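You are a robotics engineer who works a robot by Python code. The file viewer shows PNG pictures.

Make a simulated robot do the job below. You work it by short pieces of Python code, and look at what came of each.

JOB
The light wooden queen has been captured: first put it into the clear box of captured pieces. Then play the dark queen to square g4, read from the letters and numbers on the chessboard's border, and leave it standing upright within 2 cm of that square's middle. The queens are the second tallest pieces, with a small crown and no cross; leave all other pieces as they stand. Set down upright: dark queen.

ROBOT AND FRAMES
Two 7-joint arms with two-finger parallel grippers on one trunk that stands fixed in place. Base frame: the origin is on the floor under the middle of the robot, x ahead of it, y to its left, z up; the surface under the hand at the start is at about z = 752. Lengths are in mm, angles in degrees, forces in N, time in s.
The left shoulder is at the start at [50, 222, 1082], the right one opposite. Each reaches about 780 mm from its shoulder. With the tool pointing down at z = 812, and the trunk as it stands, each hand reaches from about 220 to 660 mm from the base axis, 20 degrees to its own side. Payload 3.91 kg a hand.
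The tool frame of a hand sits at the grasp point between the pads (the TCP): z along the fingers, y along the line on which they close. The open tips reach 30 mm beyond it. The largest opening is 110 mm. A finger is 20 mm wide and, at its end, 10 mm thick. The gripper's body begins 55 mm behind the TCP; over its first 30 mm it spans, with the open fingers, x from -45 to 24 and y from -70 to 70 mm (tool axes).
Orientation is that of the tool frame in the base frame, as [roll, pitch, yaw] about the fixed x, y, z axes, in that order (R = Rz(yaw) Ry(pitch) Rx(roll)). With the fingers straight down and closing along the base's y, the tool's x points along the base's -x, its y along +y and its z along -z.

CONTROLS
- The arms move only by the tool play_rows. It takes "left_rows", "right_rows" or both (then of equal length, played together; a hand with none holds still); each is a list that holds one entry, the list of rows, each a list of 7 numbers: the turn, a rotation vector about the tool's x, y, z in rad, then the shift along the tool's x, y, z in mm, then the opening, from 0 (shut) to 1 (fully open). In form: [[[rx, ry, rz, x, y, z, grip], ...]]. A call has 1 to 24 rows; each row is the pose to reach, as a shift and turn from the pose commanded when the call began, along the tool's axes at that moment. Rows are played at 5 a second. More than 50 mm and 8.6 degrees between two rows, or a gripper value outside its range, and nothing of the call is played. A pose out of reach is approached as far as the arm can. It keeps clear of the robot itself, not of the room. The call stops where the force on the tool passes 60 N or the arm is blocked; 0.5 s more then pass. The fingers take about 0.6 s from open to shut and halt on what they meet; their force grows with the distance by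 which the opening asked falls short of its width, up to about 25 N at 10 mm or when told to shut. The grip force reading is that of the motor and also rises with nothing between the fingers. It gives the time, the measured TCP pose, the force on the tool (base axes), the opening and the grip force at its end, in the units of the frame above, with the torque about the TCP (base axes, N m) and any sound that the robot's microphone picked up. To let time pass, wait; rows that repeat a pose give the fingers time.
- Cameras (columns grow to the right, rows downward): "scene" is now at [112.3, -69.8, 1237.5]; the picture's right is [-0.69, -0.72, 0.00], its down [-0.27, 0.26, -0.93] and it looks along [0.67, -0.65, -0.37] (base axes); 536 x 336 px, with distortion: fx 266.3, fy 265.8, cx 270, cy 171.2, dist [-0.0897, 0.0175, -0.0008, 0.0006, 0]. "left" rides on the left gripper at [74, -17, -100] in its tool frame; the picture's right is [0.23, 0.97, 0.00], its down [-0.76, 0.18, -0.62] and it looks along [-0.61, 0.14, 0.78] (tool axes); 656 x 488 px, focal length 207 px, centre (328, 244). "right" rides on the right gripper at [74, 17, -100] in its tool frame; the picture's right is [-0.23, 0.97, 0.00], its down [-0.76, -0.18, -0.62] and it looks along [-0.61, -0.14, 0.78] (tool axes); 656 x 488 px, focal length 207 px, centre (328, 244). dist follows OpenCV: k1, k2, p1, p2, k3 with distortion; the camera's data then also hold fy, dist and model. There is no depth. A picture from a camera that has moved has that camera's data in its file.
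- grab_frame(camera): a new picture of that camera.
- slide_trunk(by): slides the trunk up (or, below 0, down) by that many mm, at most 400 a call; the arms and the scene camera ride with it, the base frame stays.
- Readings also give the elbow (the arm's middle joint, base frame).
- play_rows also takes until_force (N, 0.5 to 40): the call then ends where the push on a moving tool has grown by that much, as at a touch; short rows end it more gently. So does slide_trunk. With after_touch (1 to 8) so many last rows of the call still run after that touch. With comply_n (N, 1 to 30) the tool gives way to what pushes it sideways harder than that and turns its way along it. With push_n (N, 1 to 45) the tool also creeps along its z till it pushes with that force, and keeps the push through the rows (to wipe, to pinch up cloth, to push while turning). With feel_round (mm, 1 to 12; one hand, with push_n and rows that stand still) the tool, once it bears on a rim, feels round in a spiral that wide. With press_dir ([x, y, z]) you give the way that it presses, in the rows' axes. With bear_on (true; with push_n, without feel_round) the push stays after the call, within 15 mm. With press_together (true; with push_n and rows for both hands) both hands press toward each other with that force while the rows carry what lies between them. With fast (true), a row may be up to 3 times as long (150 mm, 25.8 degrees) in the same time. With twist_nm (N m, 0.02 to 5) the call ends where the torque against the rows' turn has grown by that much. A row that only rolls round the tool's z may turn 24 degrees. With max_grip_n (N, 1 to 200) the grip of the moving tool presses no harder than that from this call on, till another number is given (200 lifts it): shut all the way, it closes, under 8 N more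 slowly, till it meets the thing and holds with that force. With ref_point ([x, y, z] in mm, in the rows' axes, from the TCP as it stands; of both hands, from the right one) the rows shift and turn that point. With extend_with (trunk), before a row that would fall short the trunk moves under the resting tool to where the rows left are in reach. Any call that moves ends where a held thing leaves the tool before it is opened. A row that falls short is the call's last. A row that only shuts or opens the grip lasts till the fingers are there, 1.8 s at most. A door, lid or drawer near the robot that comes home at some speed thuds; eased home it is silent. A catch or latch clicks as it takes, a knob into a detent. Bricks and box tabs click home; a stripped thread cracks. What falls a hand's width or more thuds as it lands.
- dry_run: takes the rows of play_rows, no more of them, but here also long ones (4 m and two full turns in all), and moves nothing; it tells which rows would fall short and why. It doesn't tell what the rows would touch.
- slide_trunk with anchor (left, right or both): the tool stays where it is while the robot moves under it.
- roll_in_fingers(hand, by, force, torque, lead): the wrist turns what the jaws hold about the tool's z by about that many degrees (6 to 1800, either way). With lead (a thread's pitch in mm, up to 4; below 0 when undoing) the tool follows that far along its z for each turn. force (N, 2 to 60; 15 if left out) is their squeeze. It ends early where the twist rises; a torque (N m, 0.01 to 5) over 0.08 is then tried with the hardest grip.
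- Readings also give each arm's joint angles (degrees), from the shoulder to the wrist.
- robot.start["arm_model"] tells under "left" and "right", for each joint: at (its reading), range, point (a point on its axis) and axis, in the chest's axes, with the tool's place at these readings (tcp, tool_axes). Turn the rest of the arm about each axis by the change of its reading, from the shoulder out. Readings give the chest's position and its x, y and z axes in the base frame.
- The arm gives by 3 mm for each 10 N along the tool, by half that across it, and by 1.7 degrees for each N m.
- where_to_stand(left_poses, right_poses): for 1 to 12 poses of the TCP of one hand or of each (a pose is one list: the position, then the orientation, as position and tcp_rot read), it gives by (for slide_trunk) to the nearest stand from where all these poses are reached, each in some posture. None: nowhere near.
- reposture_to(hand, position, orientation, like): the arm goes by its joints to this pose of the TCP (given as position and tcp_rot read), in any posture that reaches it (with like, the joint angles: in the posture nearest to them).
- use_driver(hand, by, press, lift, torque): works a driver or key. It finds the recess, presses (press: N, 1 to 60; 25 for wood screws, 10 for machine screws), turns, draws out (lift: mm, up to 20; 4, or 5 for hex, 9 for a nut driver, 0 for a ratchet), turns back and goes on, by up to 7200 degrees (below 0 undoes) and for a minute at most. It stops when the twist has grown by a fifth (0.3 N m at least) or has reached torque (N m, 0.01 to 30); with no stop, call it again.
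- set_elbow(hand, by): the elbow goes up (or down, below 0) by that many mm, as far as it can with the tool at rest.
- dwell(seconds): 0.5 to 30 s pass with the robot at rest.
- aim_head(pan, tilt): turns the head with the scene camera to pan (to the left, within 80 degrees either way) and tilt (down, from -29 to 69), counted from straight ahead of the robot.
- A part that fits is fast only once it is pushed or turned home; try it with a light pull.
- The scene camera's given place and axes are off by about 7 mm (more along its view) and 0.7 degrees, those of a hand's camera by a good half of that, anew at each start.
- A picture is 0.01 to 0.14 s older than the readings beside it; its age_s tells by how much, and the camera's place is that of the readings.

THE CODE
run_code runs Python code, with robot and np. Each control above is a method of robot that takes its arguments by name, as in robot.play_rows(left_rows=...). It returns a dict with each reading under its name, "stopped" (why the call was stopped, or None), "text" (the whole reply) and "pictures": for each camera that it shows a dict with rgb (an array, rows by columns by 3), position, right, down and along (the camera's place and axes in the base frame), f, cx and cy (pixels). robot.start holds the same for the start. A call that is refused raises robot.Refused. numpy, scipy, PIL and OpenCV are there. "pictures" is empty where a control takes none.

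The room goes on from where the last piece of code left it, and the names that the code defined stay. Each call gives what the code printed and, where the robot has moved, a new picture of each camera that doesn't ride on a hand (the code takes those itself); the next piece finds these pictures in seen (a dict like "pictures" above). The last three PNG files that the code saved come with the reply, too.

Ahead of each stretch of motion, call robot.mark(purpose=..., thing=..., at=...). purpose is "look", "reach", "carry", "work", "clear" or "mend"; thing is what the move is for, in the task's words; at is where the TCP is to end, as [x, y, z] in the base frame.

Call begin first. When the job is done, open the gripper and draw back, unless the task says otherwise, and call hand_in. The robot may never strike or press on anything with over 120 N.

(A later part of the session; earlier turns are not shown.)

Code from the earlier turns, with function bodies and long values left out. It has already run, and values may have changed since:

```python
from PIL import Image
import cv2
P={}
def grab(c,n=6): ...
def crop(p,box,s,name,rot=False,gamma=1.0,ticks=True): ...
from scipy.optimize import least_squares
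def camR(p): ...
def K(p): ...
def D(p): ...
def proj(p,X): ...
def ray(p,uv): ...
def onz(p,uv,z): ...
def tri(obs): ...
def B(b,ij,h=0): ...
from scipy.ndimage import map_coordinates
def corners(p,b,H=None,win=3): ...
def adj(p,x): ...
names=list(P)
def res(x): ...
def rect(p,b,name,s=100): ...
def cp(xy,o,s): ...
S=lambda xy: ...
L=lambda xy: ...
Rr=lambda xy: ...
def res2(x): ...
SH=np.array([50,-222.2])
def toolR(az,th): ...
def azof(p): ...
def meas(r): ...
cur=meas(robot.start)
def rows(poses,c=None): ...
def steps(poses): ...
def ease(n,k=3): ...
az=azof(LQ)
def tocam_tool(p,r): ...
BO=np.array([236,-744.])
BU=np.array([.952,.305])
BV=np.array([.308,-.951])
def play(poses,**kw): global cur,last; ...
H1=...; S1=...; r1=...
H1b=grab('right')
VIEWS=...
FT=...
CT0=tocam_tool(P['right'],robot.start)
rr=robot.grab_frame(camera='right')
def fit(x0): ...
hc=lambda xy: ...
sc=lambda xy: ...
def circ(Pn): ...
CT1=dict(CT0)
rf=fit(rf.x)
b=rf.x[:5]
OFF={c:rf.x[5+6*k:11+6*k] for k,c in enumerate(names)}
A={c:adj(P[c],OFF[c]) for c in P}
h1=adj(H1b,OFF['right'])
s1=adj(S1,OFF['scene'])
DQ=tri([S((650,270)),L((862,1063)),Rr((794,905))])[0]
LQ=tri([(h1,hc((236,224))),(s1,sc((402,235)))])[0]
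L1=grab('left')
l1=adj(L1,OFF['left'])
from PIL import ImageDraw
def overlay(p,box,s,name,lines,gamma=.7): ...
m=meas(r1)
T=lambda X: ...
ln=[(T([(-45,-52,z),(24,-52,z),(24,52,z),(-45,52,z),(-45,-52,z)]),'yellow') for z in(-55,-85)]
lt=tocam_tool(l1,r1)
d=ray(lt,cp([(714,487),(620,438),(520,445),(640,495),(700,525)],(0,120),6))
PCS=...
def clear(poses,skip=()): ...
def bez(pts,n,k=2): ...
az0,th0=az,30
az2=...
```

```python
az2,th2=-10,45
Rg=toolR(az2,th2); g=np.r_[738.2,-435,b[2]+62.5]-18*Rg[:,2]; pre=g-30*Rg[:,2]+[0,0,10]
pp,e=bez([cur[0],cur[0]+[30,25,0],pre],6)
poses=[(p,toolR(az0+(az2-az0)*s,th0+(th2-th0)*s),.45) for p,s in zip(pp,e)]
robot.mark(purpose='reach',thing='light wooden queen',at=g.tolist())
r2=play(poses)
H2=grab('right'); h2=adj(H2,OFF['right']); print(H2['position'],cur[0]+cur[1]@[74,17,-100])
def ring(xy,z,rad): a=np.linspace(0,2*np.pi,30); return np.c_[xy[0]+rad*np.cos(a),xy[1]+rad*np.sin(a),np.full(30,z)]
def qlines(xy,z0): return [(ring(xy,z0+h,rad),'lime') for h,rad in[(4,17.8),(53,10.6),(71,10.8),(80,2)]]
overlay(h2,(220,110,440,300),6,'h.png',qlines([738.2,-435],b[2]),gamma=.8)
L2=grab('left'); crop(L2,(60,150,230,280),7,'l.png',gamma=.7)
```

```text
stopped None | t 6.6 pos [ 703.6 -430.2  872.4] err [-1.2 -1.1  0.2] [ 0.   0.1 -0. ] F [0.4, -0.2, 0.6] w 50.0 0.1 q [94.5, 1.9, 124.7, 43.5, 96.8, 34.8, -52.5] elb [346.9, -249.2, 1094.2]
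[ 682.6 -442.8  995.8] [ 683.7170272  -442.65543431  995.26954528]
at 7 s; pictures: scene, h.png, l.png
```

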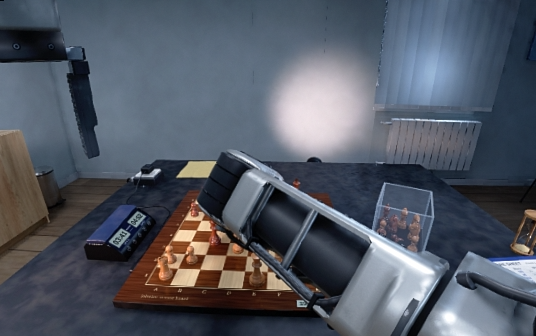

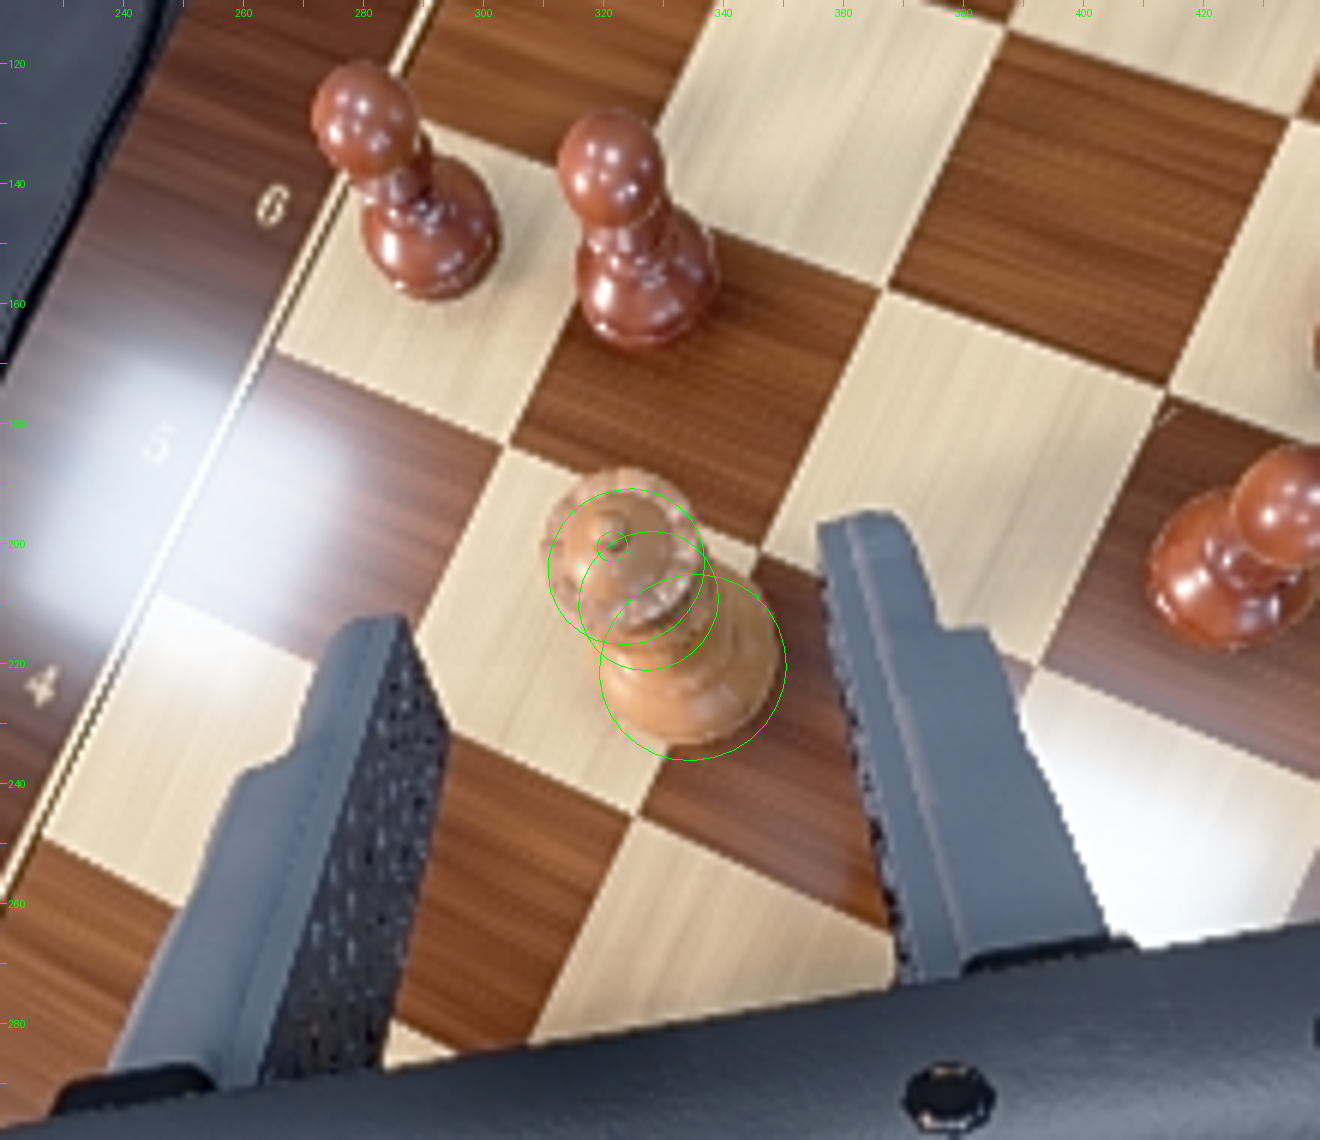

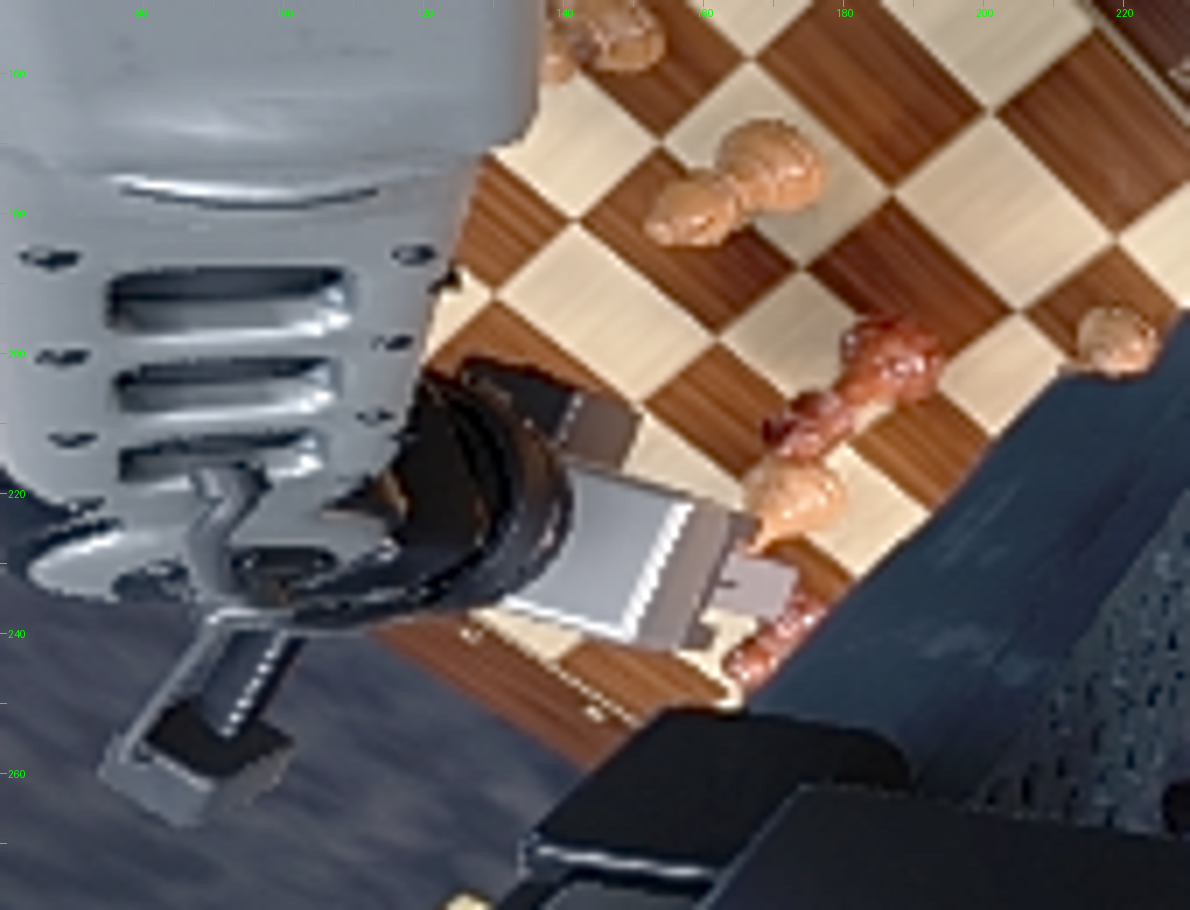

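```python
S2=grab('scene')
VIEWS.append(('right',H2,corners(h2,b,win=4))); print(len(VIEWS[-1][2]))
def refit():
    global rf,b,OFF,A
    rf=fit(rf.x); b=rf.x[:5]; OFF={c:rf.x[5+6*k:11+6*k] for k,c in enumerate(names)}; A={c:adj(P[c],OFF[c]) for c in P}
    print(b,rf.x[23:],np.sqrt(np.mean(rf.fun**2)),rf.fun[-18:].round(1))
    for c in OFF: print(c,OFF[c][:3].round(1),np.degrees(OFF[c][3:]).round(2))
refit(); VIEWS[-1]=('right',H2,corners(adj(H2,OFF['right']),b,win=4)); print(len(VIEWS[-1][2])); refit()
h1=adj(H1b,OFF['right']); s1=adj(S1,OFF['scene']); h2=adj(H2,OFF['right']); s2=adj(S2,OFF['scene'])
c2=lambda xy:cp(xy,(220,110),6)
print('crown',tri([(h1,hc((236,224))),(s1,sc((402,235))),(h2,c2((623,546)))]))
print(onz(h2,c2((623,546)),b[2]+71),onz(h2,c2((688,652)),b[2]+4),onz(h1,hc((236,224)),b[2]+71))
def boxlines(z0=752,z1=894):
    c=[BO+u*BU+v*BV for u,v in[(0,0),(138,0),(138,166),(0,166),(0,0)]]
    return [(np.c_[c,np.full(5,z)],'yellow') for z in(z0,z1)]
overlay(s2,(360,170,450,270),11,'s.png',boxlines(),gamma=.7)
```

```text
3
[ 639.73094492 -498.0574295   765.79185844   -2.35828641   55.34840499] [ 9.63351841 29.90130495] 0.3970451293455932 [-1.5  0.6  0.7 -0.2 -0.3  0.4  0.5 -0.9  0.1  0.   0.2  0.8  1.1 -0.3
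  0.   0.  -0.1 -0.8]
scene [1.  2.5 8.6] [-0.02 -0.27 -0.63]
left [ 0.2  0.8 -0.3] [-0.1  -0.23 -0.05]
right [ 4.3 -2.  -2.7] [-0.39 -0.38  0.15]
3
[ 639.73094605 -498.05742996  765.79185404   -2.35828643   55.34840563] [ 9.63351925 29.9013083 ] 0.39704510828402584 [-1.5  0.6  0.7 -0.2 -0.3  0.4  0.5 -0.9  0.1  0.   0.2  0.8  1.1 -0.3
  0.   0.  -0.1 -0.8]
scene [1.  2.5 8.6] [-0.02 -0.27 -0.63]
left [ 0.2  0.8 -0.3] [-0.1  -0.23 -0.05]
right [ 4.3 -2.  -2.7] [-0.39 -0.38  0.15]
crown (array([ 739.54808195, -435.48764395,  836.45195099]), [array([-0.5, -1.5]), array([-0.1, -0. ]), array([0.5, 1.8])])
[[ 741.00734298 -435.60876957  836.79185404]] [[ 741.15474381 -435.28712273  769.79185404]] [[ 738.03670872 -435.23532802  836.79185404]]
at 7 s; pictures: s.png
```

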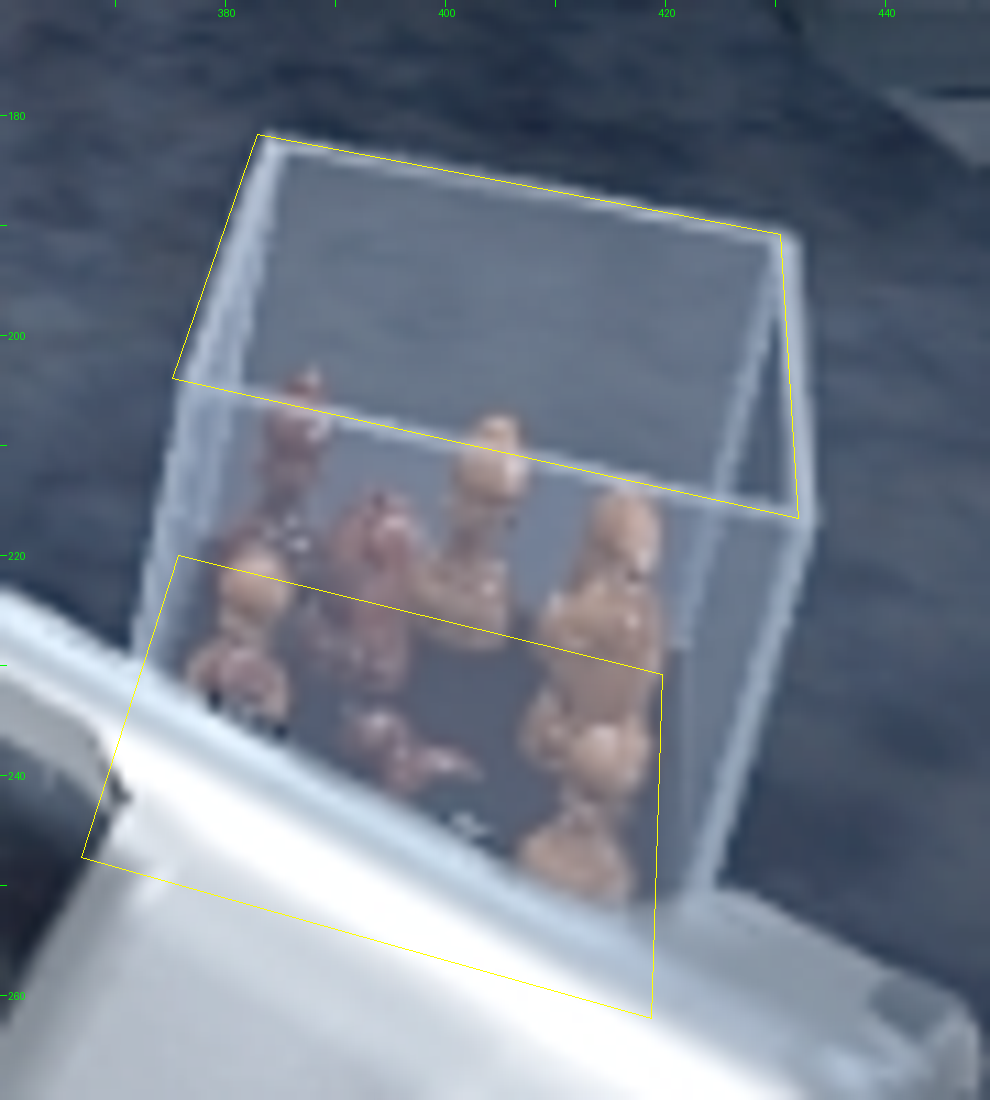

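```python
def corners2(p,b,win=5):
    g=cv2.cvtColor(p['rgb'],cv2.COLOR_RGB2GRAY).astype(np.float32); g=cv2.GaussianBlur(g,(0,0),.8); out={}
    pr=lambda ij:proj(p,B(b,ij))
    for i in range(1,8):
        for j in range(1,8):
            uv=pr([(i,j)])[0]
            if not(10<uv[0]<g.shape[1]-10 and 10<uv[1]<g.shape[0]-10): continue
            q=np.float32([[uv]])
            for w in(win+3,win): q=cv2.cornerSubPix(g,q,(w,w),(-1,-1),(3,40,.001))
            q=q[0,0]
            if not 1e-3<np.linalg.norm(q-uv)<7: continue
            vals=[]
            for sx,sy in[(1,1),(-1,-1),(1,-1),(-1,1)]:
                pts=pr([(i+sx*a,j+sy*c) for a in(.06,.14) for c in(.06,.14)])+q-uv
                vals.append(map_coordinates(g,pts[:,::-1].T,order=1))
            dk,lt=(np.r_[vals[0],vals[1]],np.r_[vals[2],vals[3]]) if (i+j)%2==0 else (np.r_[vals[2],vals[3]],np.r_[vals[0],vals[1]])
            if lt.min()-dk.max()>45 and np.ptp(lt)<45 and np.ptp(dk)<45: out[(i,j)]=q
    return out
VIEWS[3]=('right',H1b,corners2(h1,b)); VIEWS[-1]=('right',H2,corners2(h2,b)); print([len(v[2]) for v in VIEWS]); refit()
h1=adj(H1b,OFF['right']); s1=adj(S1,OFF['scene']); h2=adj(H2,OFF['right']); s2=adj(S2,OFF['scene'])
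print('crown',tri([(h1,hc((236,224))),(s1,sc((402,235))),(h2,c2((623,546)))]))
print(onz(h2,c2((623,546)),b[2]+71),onz(h2,c2((688,652)),b[2]+4),onz(h1,hc((236,224)),b[2]+71))
print(tri([S((650,270)),L((862,1063)),Rr((794,905))]))
sb=lambda xy:(s2,cp(xy,(360,170),11)); rb=lambda xy:(A['right'],cp(xy,(60,85),7))
for a_,b_ in[((815,520),(388,140)),((180,382),(910,645)),((265,130),(580,912)),((800,235),(67,528)),((612,757),(678,252)),((253,585),(848,592)),((380,730),(828,447))]: print(tri([sb(a_),rb(b_)]))
```

```text
[11, 23, 22, 21, 12, 18]
[ 632.65025415 -493.79119185  778.96420753   -2.35509921   54.86501663] [ 9.91780523 24.5490616 ] 0.683484538441544 [-0.6  0.1  1.2 -0.4 -1.3  0.7  0.8 -0.9  1.2 -0.4  1.2  0.6 -1.   0.4
 -2.   0.6 -5.5  2.5]
scene [ 3.3 -2.6  3.9] [ 0.16 -0.38 -0.75]
left [ 1.3  1.5 -8.7] [-0.06 -0.22 -0.22]
right [  4.1   2.4 -10.9] [-0.14 -0.16  0.03]
crown (array([ 735.88857663, -435.12503489,  845.37884446]), [array([-0.3, -0.5]), array([0.2, 0.1]), array([-0.6,  0.3])])
[[ 734.22284204 -436.01438707  849.96420753]] [[ 735.14272691 -435.9315825   782.96420753]] [[ 733.38130021 -436.11827733  849.96420753]]
(array([ 655.90850031, -384.93258821,  855.60099605]), [array([0.4, 0.6]), array([-0.4,  0.3]), array([0.4, 0.3])])
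(array([ 231.92556459, -741.17509671,  904.9986232 ]), [array([-0.5,  0.1]), array([-1. , -0.6])])
(array([ 363.31233331, -698.8748073 ,  904.33214193]), [array([-0.2, -0. ]), array([-0.3, -0.2])])
(array([ 413.98774193, -852.56013741,  908.08052415]), [array([-0.3,  0. ]), array([-0.5, -0.2])])
(array([ 283.1549189 , -900.32989193,  904.65223002]), [array([-0.7,  0.1]), array([-1.7, -0.7])])
(array([ 263.33183664, -756.90764225,  817.69445473]), [array([-0.5,  0. ]), array([-0.7, -0.5])])
(array([ 362.84635267, -775.78261611,  813.44315006]), [array([0.2, 0. ]), array([0.3, 0.2])])
(array([ 322.00710251, -769.62349841,  790.11761599]), [array([-0.4, -0. ]), array([-0.5, -0.4])])
at 7 s; pictures: none, as the robot has not moved
```

```python
def fit2():
    n=len(VIEWS)
    def f(x):
        o=[]; off={c:x[5+6*k:11+6*k] for k,c in enumerate(names)}
        for i,(c,p,cs) in enumerate(VIEWS):
            e=x[25+6*i:31+6*i]
            o+=[((proj(adj(p,off[c]+e),B(x[:5],list(cs)))-np.array(list(cs.values())))/.3).ravel(),e[:3]/1.2,e[3:]/np.radians(.2)]
        for c in names:
            k=1 if c=='scene' else .55; o+=[off[c][:3]/(4.5*k),off[c][3:]/np.radians(.45*k)]
        o.append(((proj(adj(CT1,off['right']),[(s*x[23],y,x[24]) for _,s,y in FT])-np.array([u for u,_,_ in FT]))/1.).ravel())
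        o.append([(x[24]-30)/.7,(x[2]-769)/4])
        return np.concatenate(o)
    return least_squares(f,np.r_[b,np.zeros(18),9.6,30,np.zeros(6*n)],x_scale='jac')
def refit():
    global rf,b,OFF,AV
    rf=fit2(); x=rf.x; b=x[:5]; OFF={c:x[5+6*k:11+6*k] for k,c in enumerate(names)}
    print(b,x[23:25],np.sqrt(np.mean(rf.fun**2)))
    for c in OFF: print(c,OFF[c][:3].round(1),np.degrees(OFF[c][3:]).round(2))
    AV=[]
    for i,(c,p,cs) in enumerate(VIEWS):
        e=x[25+6*i:31+6*i]; AV.append(adj(p,OFF[c]+e)); print(i,c,(e[:3]@camR(p)).round(1),np.degrees(e[3:]).round(2),np.abs(proj(AV[-1],B(b,list(cs)))-np.array(list(cs.values()))).max().round(2))
refit()
X,er=tri([(AV[3],hc((236,224))),(AV[4],sc((402,235))),(AV[5],c2((623,546)))]); print(X,er,X[2]-b[2])
def intool(cam,X):
    c=adj(CT1,OFF['right']); return (np.array(X)-cam['position'])@camR(cam).T@camR(c)+c['position']
t=intool(AV[5],X); print('crown in tool',t,'in commanded frame',cur[0]+cur[1]@t,'in measured',meas(r2)[0]+meas(r2)[1]@t)
DQ=tri([(AV[0],S((650,270))[1]),(AV[1],L((862,1063))[1]),(AV[2],Rr((794,905))[1])])[0]; print(DQ)
```

```text
[ 636.5027955  -493.58863597  770.43883251   -2.35752262   54.90443767] [ 9.63851018 29.96103081] 0.4174928623521703
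scene [0.6 2.7 8.6] [ 0.04 -0.32 -0.58]
left [ 1.2  0.3 -0.5] [-0.05 -0.15 -0.05]
right [ 4.  -1.4 -2.8] [-0.16 -0.18  0.14]
0 scene [ 0.2 -0.1 -0.3] [ 0.01 -0.03 -0.05] 0.22
1 left [-0.1  0.3  0.1] [-0.04 -0.1  -0.04] 0.22
2 right [-0.3  0.4  0.5] [-0.11  0.09  0.07] 0.22
3 right [1.1 0.  0.2] [ 0.04 -0.13  0.01] 0.34
4 scene [ 0.2 -0.3 -0.1] [ 0.   -0.03 -0.07] 0.24
5 right [-1.  -0.3 -0.5] [-0.05 -0.11  0.01] 0.26
[ 739.98841529 -435.30980545  836.82661832] [array([-0.2, -0.4]), array([0.2, 0.1]), array([-0.8,  0.1])] 66.38778580931739
crown in tool [ 1.82035757 -0.61204232 51.54017119] in commanded frame [ 742.03916057 -435.05546354  837.07574799] in measured [ 740.92501619 -436.15992335  837.3086902 ]
[ 659.97938582 -384.67021786  847.33850281]
at 7 s; pictures: none, as the robot has not moved
```

```python
PCS['DQ']=(np.array([661.5,-385.5]),81,11); PCS['LQ']=(np.array([741.2,-435.4]),79,11)
th3=46.5; Rg=toolR(az2,th3); GC=np.array([741.2,-435.4,828.8]); g=GC-18.5*Rg[:,2]
pp,e=bez([cur[0],g],5); poses=[(p,toolR(az2,45+(th3-45)*s),.45-.07*s) for p,s in zip(pp,e)]
t=robot.dry_run(right_rows=rows(poses))['text']; print(t,clear(poses))
if t.startswith('every'):
    robot.mark(purpose='reach',thing='light wooden queen',at=g.tolist())
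    r3=play(poses+[(g,Rg,0)],max_grip_n=16)
    H3=grab('right'); h3=adj(H3,OFF['right']); crop(h3,(220,130,440,320),6,'h.png',gamma=.8)
    L3=grab('left'); crop(L3,(100,170,220,270),10,'l.png',gamma=.7)
```

```text
every row is in reach {'DQ': 6, 'Bd3': 45, 'Pe3': 81, 'Pd6': 55, 'Pb6': 56, 'Pa6': 77, 'Bf3': 105, 'K': 111, 'Pb2': 87, 'Pf2': 132, 'Pg2': 174, 'Ph2': 209, 'Nd7': 87, 'LQ': 10}
stopped None | t 9.1 pos [ 728.6 -432.9  842.9] err [0.6 0.2 1.4] [-0.15  0.2   0.14] F [0.3, 1.3, 1.5] w 20.2 14.6 q [83.9, 10.1, 119.6, 20.3, 90.7, 32.1, -35.2] elb [337.4, -288.0, 1043.8]
at 9 s; pictures: scene, h.png, l.png
```

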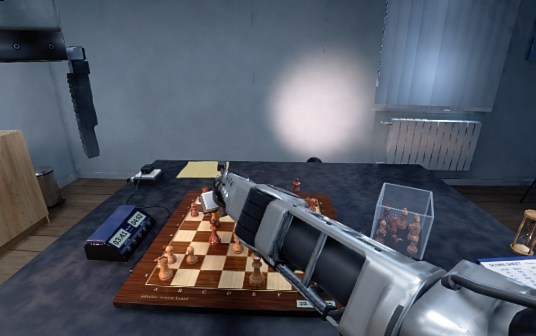

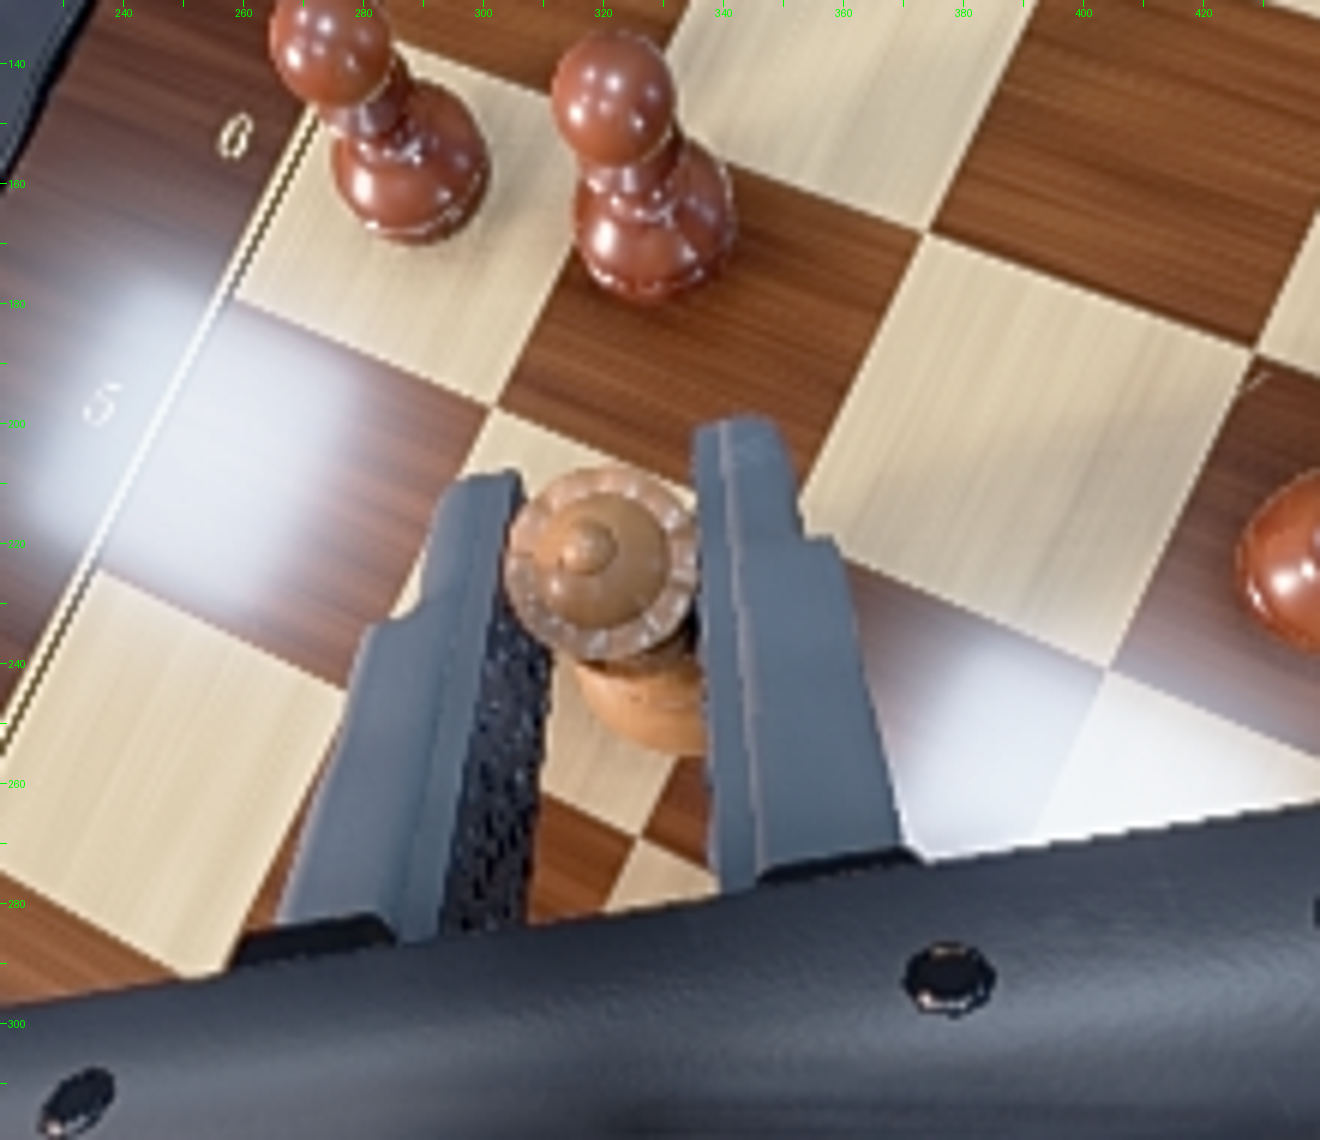

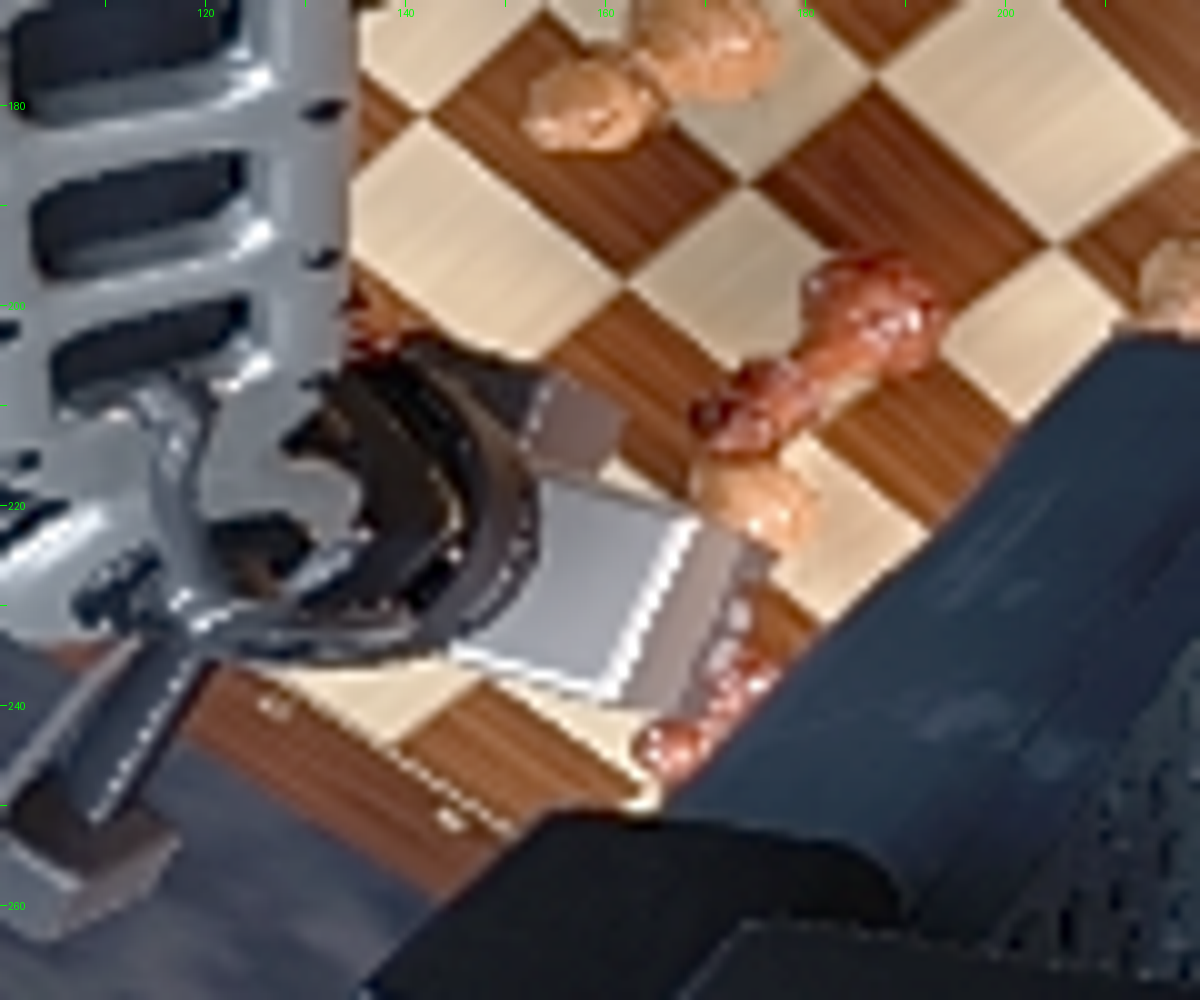

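```python
S3=grab('scene'); s3=adj(S3,OFF['scene'])
sb=lambda xy:(adj(S2,OFF['scene']),cp(xy,(360,170),11)); rb=lambda xy:(AV[2],cp(xy,(60,85),7))
BC=np.array([tri([sb(a_),rb(b_)])[0] for a_,b_ in[((815,520),(388,140)),((180,382),(910,645)),((265,130),(580,912)),((800,235),(67,528))]]); print(BC.round(1))
QB=Rg.T@(np.array([741.2,-435.4,770.4])-g); QAX=Rg.T@np.array([0,0,1.]); print(QB,QAX)
cen=BC[:,:2].mean(0)
azb,thb=-72,28; Rb=toolR(azb,thb)
over=np.r_[cen,922]-Rb@QB; print(over)
pp,e=bez([g,g+[0,0,170],g+[-30,-10,190],[600,-620,1020],[420,-770,1040],over+[10,0,25],over],22,4)
sm=lambda s:(lambda u:u*u*(3-2*u))(np.clip(s,0,1))
poses=[]
for p,s in zip(pp,e):
    u=(azof(p)-azof(g))/(azof(over)-azof(g)); poses.append((p,toolR(az2+(azb-az2)*u,th3+(thb-th3)*u),0))
for p,R,_ in poses: print((p+R@QB).round(0),round(np.linalg.norm(p-190*R[:,2]-np.r_[SH,1081.3])),end='; ')
print(steps(poses)); t=robot.dry_run(right_rows=rows(poses))['text']; print(t)
if t.startswith('every'):
    robot.mark(purpose='carry',thing='light wooden queen',at=(np.r_[cen,762]-Rb@QB).tolist())
    r4=play(poses)
    H4=grab('right'); h4=adj(H4,OFF['right']); crop(h4,(100,40,560,400),3,'h.png',gamma=.7)
    S4=grab('scene'); s4=adj(S4,OFF['scene']); crop(s4,(330,110,480,280),7,'s.png',gamma=.7)
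    crop(s3,(360,170,450,270),11,'s3.png',gamma=.7)
```

```text
[[ 234.3 -740.   896.2]
 [ 365.7 -698.2  895.6]
 [ 416.3 -852.6  898.7]
 [ 285.2 -899.5  895.3]]
[-4.23618633e+01  2.66159404e-14  5.86999072e+01] [ 7.25374371e-01  1.38777878e-17 -6.88354576e-01]
[ 328.43132698 -806.92755304  993.71663193]
[ 741. -435.  779.] 582; [ 741. -436.  797.] 579; [ 739. -437.  824.] 575; [ 735. -441.  858.] 570; [ 724. -452.  890.] 564; [ 706. -472.  914.] 558; [ 684. -496.  929.] 551; [ 660. -522.  938.] 546; [ 635. -549.  944.] 542; [ 610. -575.  947.] 539; [ 585. -600.  950.] 537; [ 559. -625.  952.] 537; [ 533. -650.  952.] 538; [ 506. -673.  953.] 540; [ 479. -696.  953.] 543; [ 452. -718.  952.] 547; [ 424. -740.  950.] 552; [ 396. -760.  948.] 558; [ 367. -778.  943.] 563; [ 345. -790.  937.] 566; [ 331. -796.  929.] 566; [ 325. -798.  922.] 565; [(9, np.float64(0.0)), (18, np.float64(0.0)), (27, np.float64(0.1)), (35, np.float64(0.6)), (35, np.float64(1.5)), (35, np.float64(2.7)), (35, np.float64(3.5)), (35, np.float64(3.8)), (35, np.float64(4.0)), (35, np.float64(4.1)), (35, np.float64(4.2)), (35, np.float64(4.3)), (35, np.float64(4.3)), (35, np.float64(4.3)), (35, np.float64(4.3)), (35, np.float64(4.3)), (35, np.float64(4.3)), (35, np.float64(4.3)), (35, np.float64(4.3)), (27, np.float64(3.1)), (18, np.float64(1.9)), (9, np.float64(0.6))]
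every row is in reach
stopped None | t 14.0 pos [ 327.9 -807.7  994. ] err [-0.5 -0.8  0.3] [-0.15  0.3   0.09] F [0.6, -0.2, 0.0] w 20.2 14.7 q [109.9, 42.8, 93.2, 39.8, 73.0, 62.8, -11.3] elb [240.3, -440.5, 1148.7]
at 14 s; pictures: scene, h.png, s.png, s3.png
```

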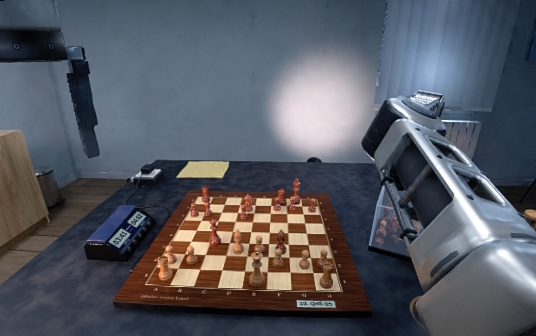

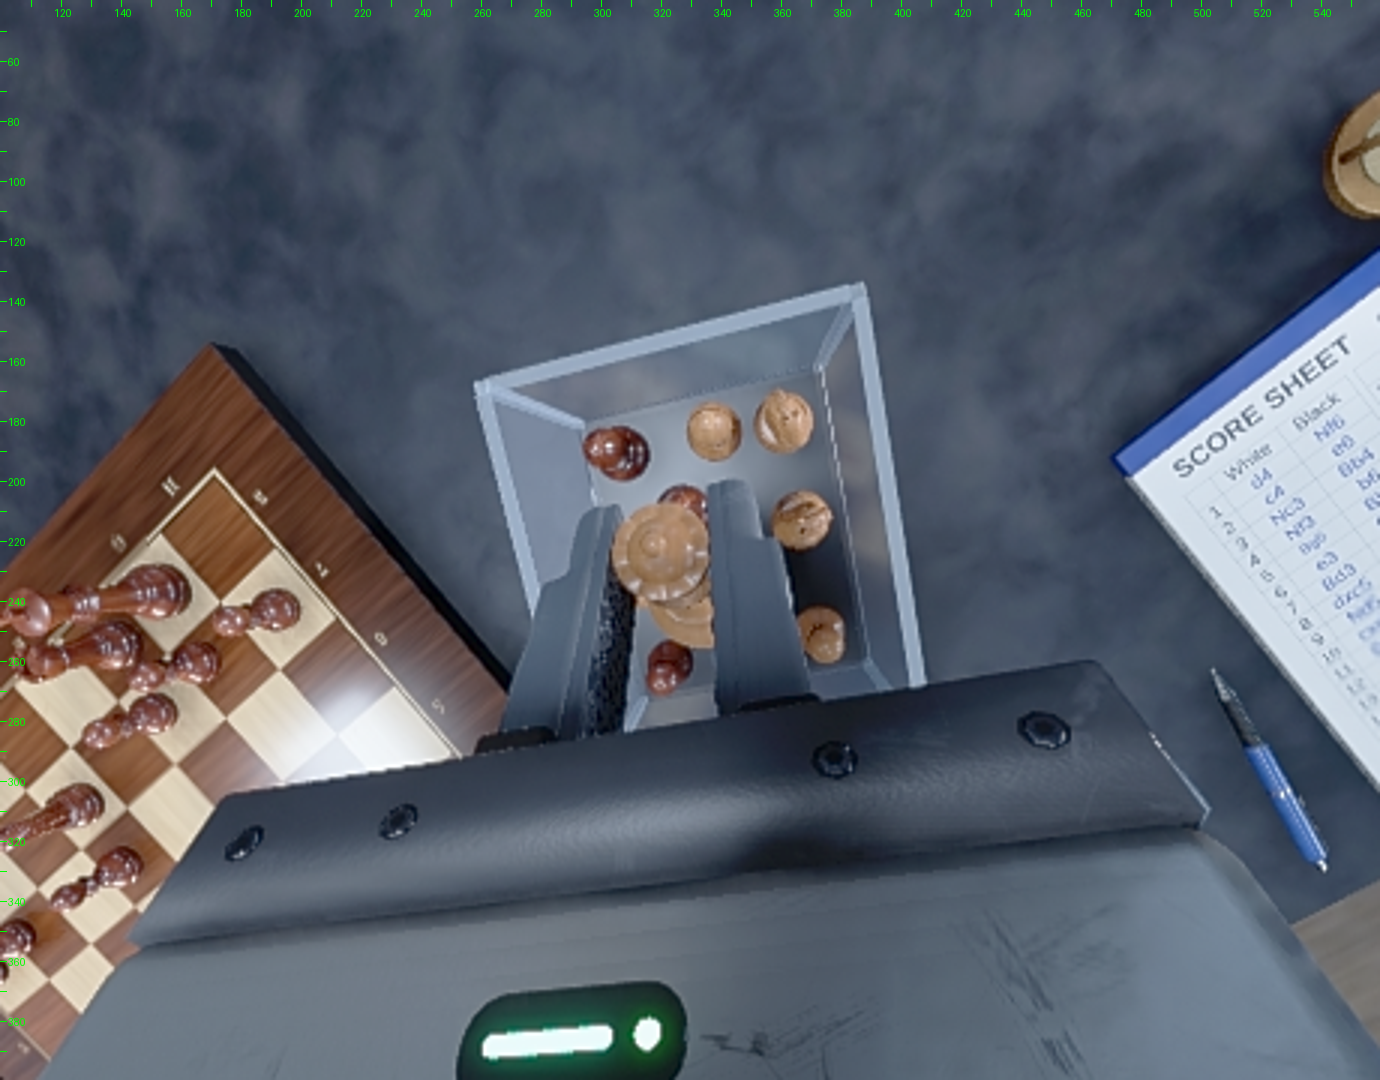

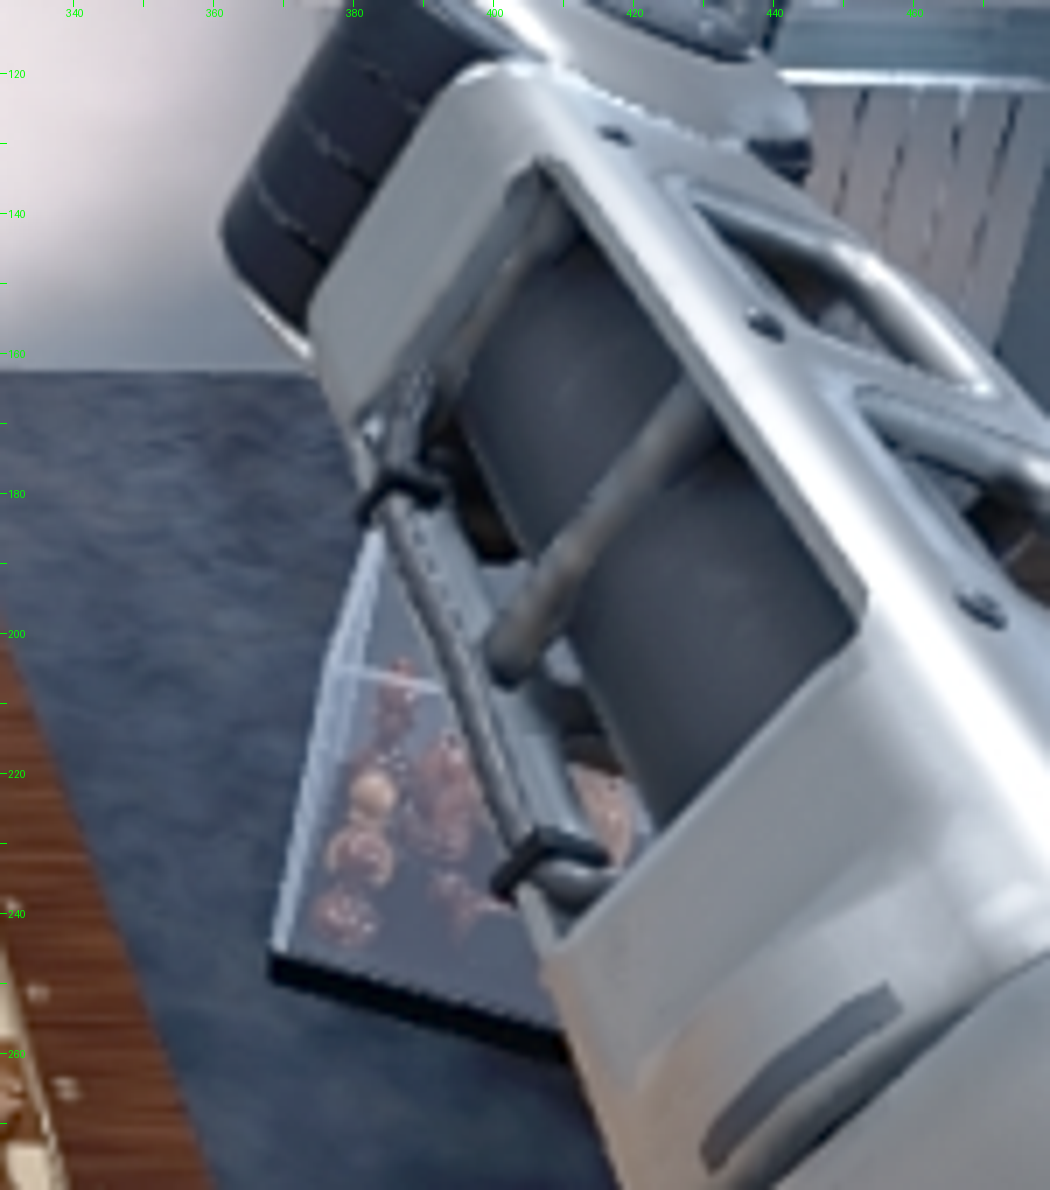

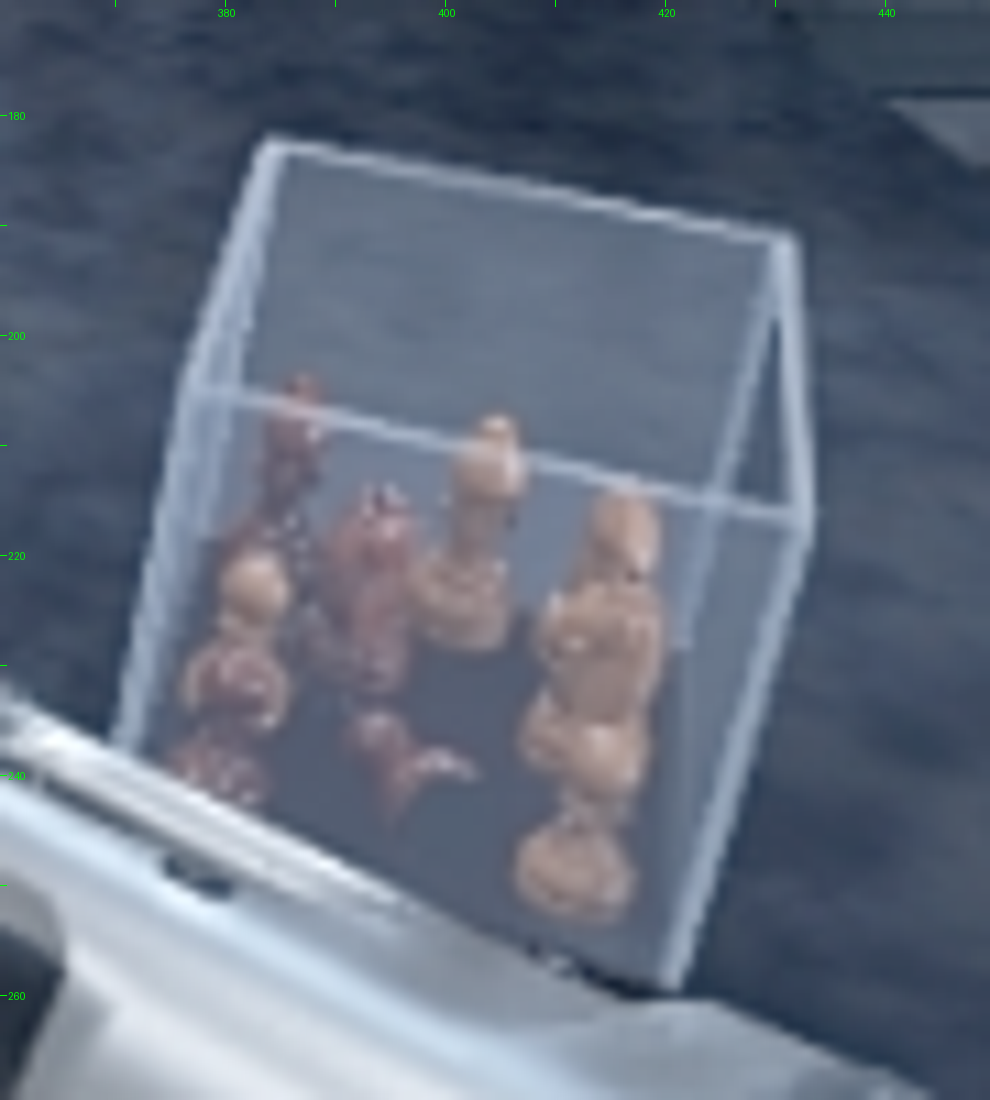

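```python
VIEWS.append(('right',H3,corners2(h3,b))); VIEWS.append(('right',H4,corners2(h4,b,3))); VIEWS.append(('scene',S4,corners(s4,b))); print([len(v[2]) for v in VIEWS]); refit()
h4=AV[7]; s3=adj(S3,OFF['scene'])
hb=lambda xy:(h4,cp(xy,(100,40),3)); sb=lambda xy:(s3,cp(xy,(360,170),11))
cs=[tri([sb((815,520)),rb((388,140))]),tri([sb((180,382)),rb((910,645))]),tri([sb((262,133)),rb((580,912)),hb((473,382))]),tri([sb((798,232)),rb((67,528)),hb((864,282))])]
for c in cs: print(c)
BC=np.array([c[0] for c in cs]); zr=BC[:,2].mean()
E=onz(h4,cp([(473,382),(864,282),(926,682),(532,618),(910,682),(853,298),(492,394)],(100,40),3),zr); print(zr,E.round(1))
BU=(E[0]-E[1])[:2]; W=np.linalg.norm(BU); BU/=W; BV=np.array([BU[1],-BU[0]]); Lb=np.mean([(BC[2]-BC[1])[:2]@BV,(BC[3]-BC[0])[:2]@BV]); BO=E[1,:2]-Lb*BV
print(W,Lb,np.degrees(np.arctan2(BV[1],BV[0])))
uvz=lambda X:np.c_[(np.atleast_2d(X)[:,:2]-BO)@np.c_[BU,BV],np.atleast_2d(X)[:,2]].round(1)
print(uvz(E),uvz(BC))
for n,ob in dict(floorcorner=[hb((820,368)),rb((455,412))],lpawnhead=[hb((824,640)),rb((678,252)),sb((608,757))],dpawnhead=[hb((662,678)),rb((945,510)),sb((240,685))],lpawn2=[rb((848,592)),sb((253,585))],
   lyinghead=[rb((828,447)),sb((378,732))],lyingbase=[rb((828,362)),sb((432,785))],lkn=[hb((802,520)),rb((562,375)),sb((600,640))],dkn=[rb((722,580)),sb((378,530))],lb=[hb((714,430)),rb((545,587)),sb((490,465))]).items():
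    X,er=tri(ob); print(n,uvz(X),er)
print('bases',uvz(onz(h4,cp([(682,510),(802,520),(714,432),(783,422),(622,453),(820,633),(668,664)],(100,40),3),768)))
print('queen base',uvz(cur[0]+cur[1]@QB),'tcp',uvz(cur[0]),uvz(meas(r4)[0]))
c=adj(CT1,OFF['right']); print('tcp by camera',uvz(h4['position']+(-c['position'])@camR(c).T@camR(h4)))
crop(h4,(250,125,420,290),8,'h.png',gamma=.7)
```

```text
[11, 23, 22, 21, 12, 18, 12, 10, 22]
[ 636.89488611 -493.96296593  770.3253106    -2.35725814   54.94771671] [ 9.63807447 29.88480429] 0.3989306211419377
scene [0.9 3.2 8.8] [ 0.09 -0.36 -0.6 ]
left [ 1.1  0.4 -0.7] [-0.05 -0.15 -0.06]
right [ 4.2 -1.3 -2.9] [-0.14 -0.22  0.08]
0 scene [ 0.2 -0.1 -0.2] [ 0.   -0.02 -0.03] 0.22
1 left [-0.1  0.2  0.2] [-0.04 -0.1  -0.04] 0.22
2 right [-0.3  0.4  0.6] [-0.14  0.1   0.1 ] 0.21
3 right [ 1.5 -0.2  0.1] [ 0.04 -0.1   0.05] 0.33
4 scene [ 0.1 -0.2 -0.1] [-0.   -0.03 -0.06] 0.24
5 right [-0.5 -0.5 -0.5] [-0.05 -0.08  0.04] 0.25
6 right [-0.8  0.2 -0.5] [ 0.1  -0.   -0.01] 0.2
7 right [-0.2  0.3  0.5] [-0.09 -0.08 -0.16] 0.2
8 scene [-0.  -0.  -0.2] [ 0.02 -0.02 -0.03] 0.31
(array([ 234.47354501, -740.10962222,  896.7296272 ]), [array([-0.5,  0.1]), array([-0.9, -0.6])])
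(array([ 365.91610944, -698.33019136,  896.13504983]), [array([-0.1, -0. ]), array([-0.2, -0.1])])
(array([ 418.32893626, -857.70529602,  895.47830116]), [array([-0. ,  0.2]), array([-0.5,  0. ]), array([-0.5,  0.2])])
(array([ 286.12545209, -900.3327233 ,  895.91918218]), [array([-0.7,  0.3]), array([-1.5, -0.2]), array([0.5, 0.2])])
896.065540089988 [[ 417.5 -857.9  896.1]
 [ 286.6 -900.5  896.1]
 [ 243.4 -770.1  896.1]
 [ 390.9 -774.7  896.1]
 [ 248.9 -769.3  896.1]
 [ 289.3 -895.4  896.1]
 [ 410.2 -854.5  896.1]]
137.5805621672285 168.05688160025653 -71.988365872555
[[ 1.376e+02  1.681e+02  8.961e+02]
 [ 0.000e+00  1.681e+02  8.961e+02]
 [-8.000e-01  3.070e+01  8.961e+02]
 [ 1.380e+02  8.070e+01  8.961e+02]
 [ 4.700e+00  3.170e+01  8.961e+02]
 [ 4.100e+00  1.641e+02  8.961e+02]
 [ 1.318e+02  1.626e+02  8.961e+02]] [[-0.000e+00 -6.000e-01  8.967e+02]
 [ 1.379e+02  4.000e-01  8.961e+02]
 [ 1.385e+02  1.681e+02  8.955e+02]
 [-4.000e-01  1.678e+02  8.959e+02]]
floorcorner [[  1.9 166.6 762.6]] [array([-0.5,  0. ]), array([-0.3, -0.3])]
lpawnhead [[ 25.3  28.6 805.3]] [array([0.8, 0.4]), array([-0.6,  0.5]), array([-0.5,  0.4])]
dpawnhead [[112.5  23.6 803.8]] [array([ 0.6, -0. ]), array([-0.2, -0.1]), array([-0.4, -0.1])]
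lpawn2 [[113.8  73.5 804.9]] [array([0.3, 0.2]), array([0.3, 0. ])]
lyinghead [[ 77.1  55.6 780.4]] [array([-0.4, -0.3]), array([-0.3, -0. ])]
lyingbase [[ 62.3  28.6 785.9]] [array([-0.3, -0.2]), array([-0.2, -0. ])]
lkn [[ 26.5  91.1 803.1]] [array([0.2, 0.1]), array([0.4, 0.5]), array([0.3, 0.1])]
dkn [[ 88.4  96.6 816.8]] [array([-0.9, -0.6]), array([-0.6, -0. ])]
lb [[ 61.3 141.8 821.9]] [array([-0.9, -0.3]), array([-0.1, -0.7]), array([ 0. , -0.2])]
bases [[ 88.8 108.2 768. ]
 [ 24.5  89.3 768. ]
 [ 62.9 145.8 768. ]
 [ 25.5 142.9 768. ]
 [115.4 145.8 768. ]
 [ 25.5  24.4 768. ]
 [115.7  21.8 768. ]]
queen base [[ 68.7  82.2 922. ]] tcp [[ 68.7  92.  993.7]] [[ 67.9  92.6 994. ]]
tcp by camera [[ 68.3  90.7 993.8]]
at 14 s; pictures: h.png
```

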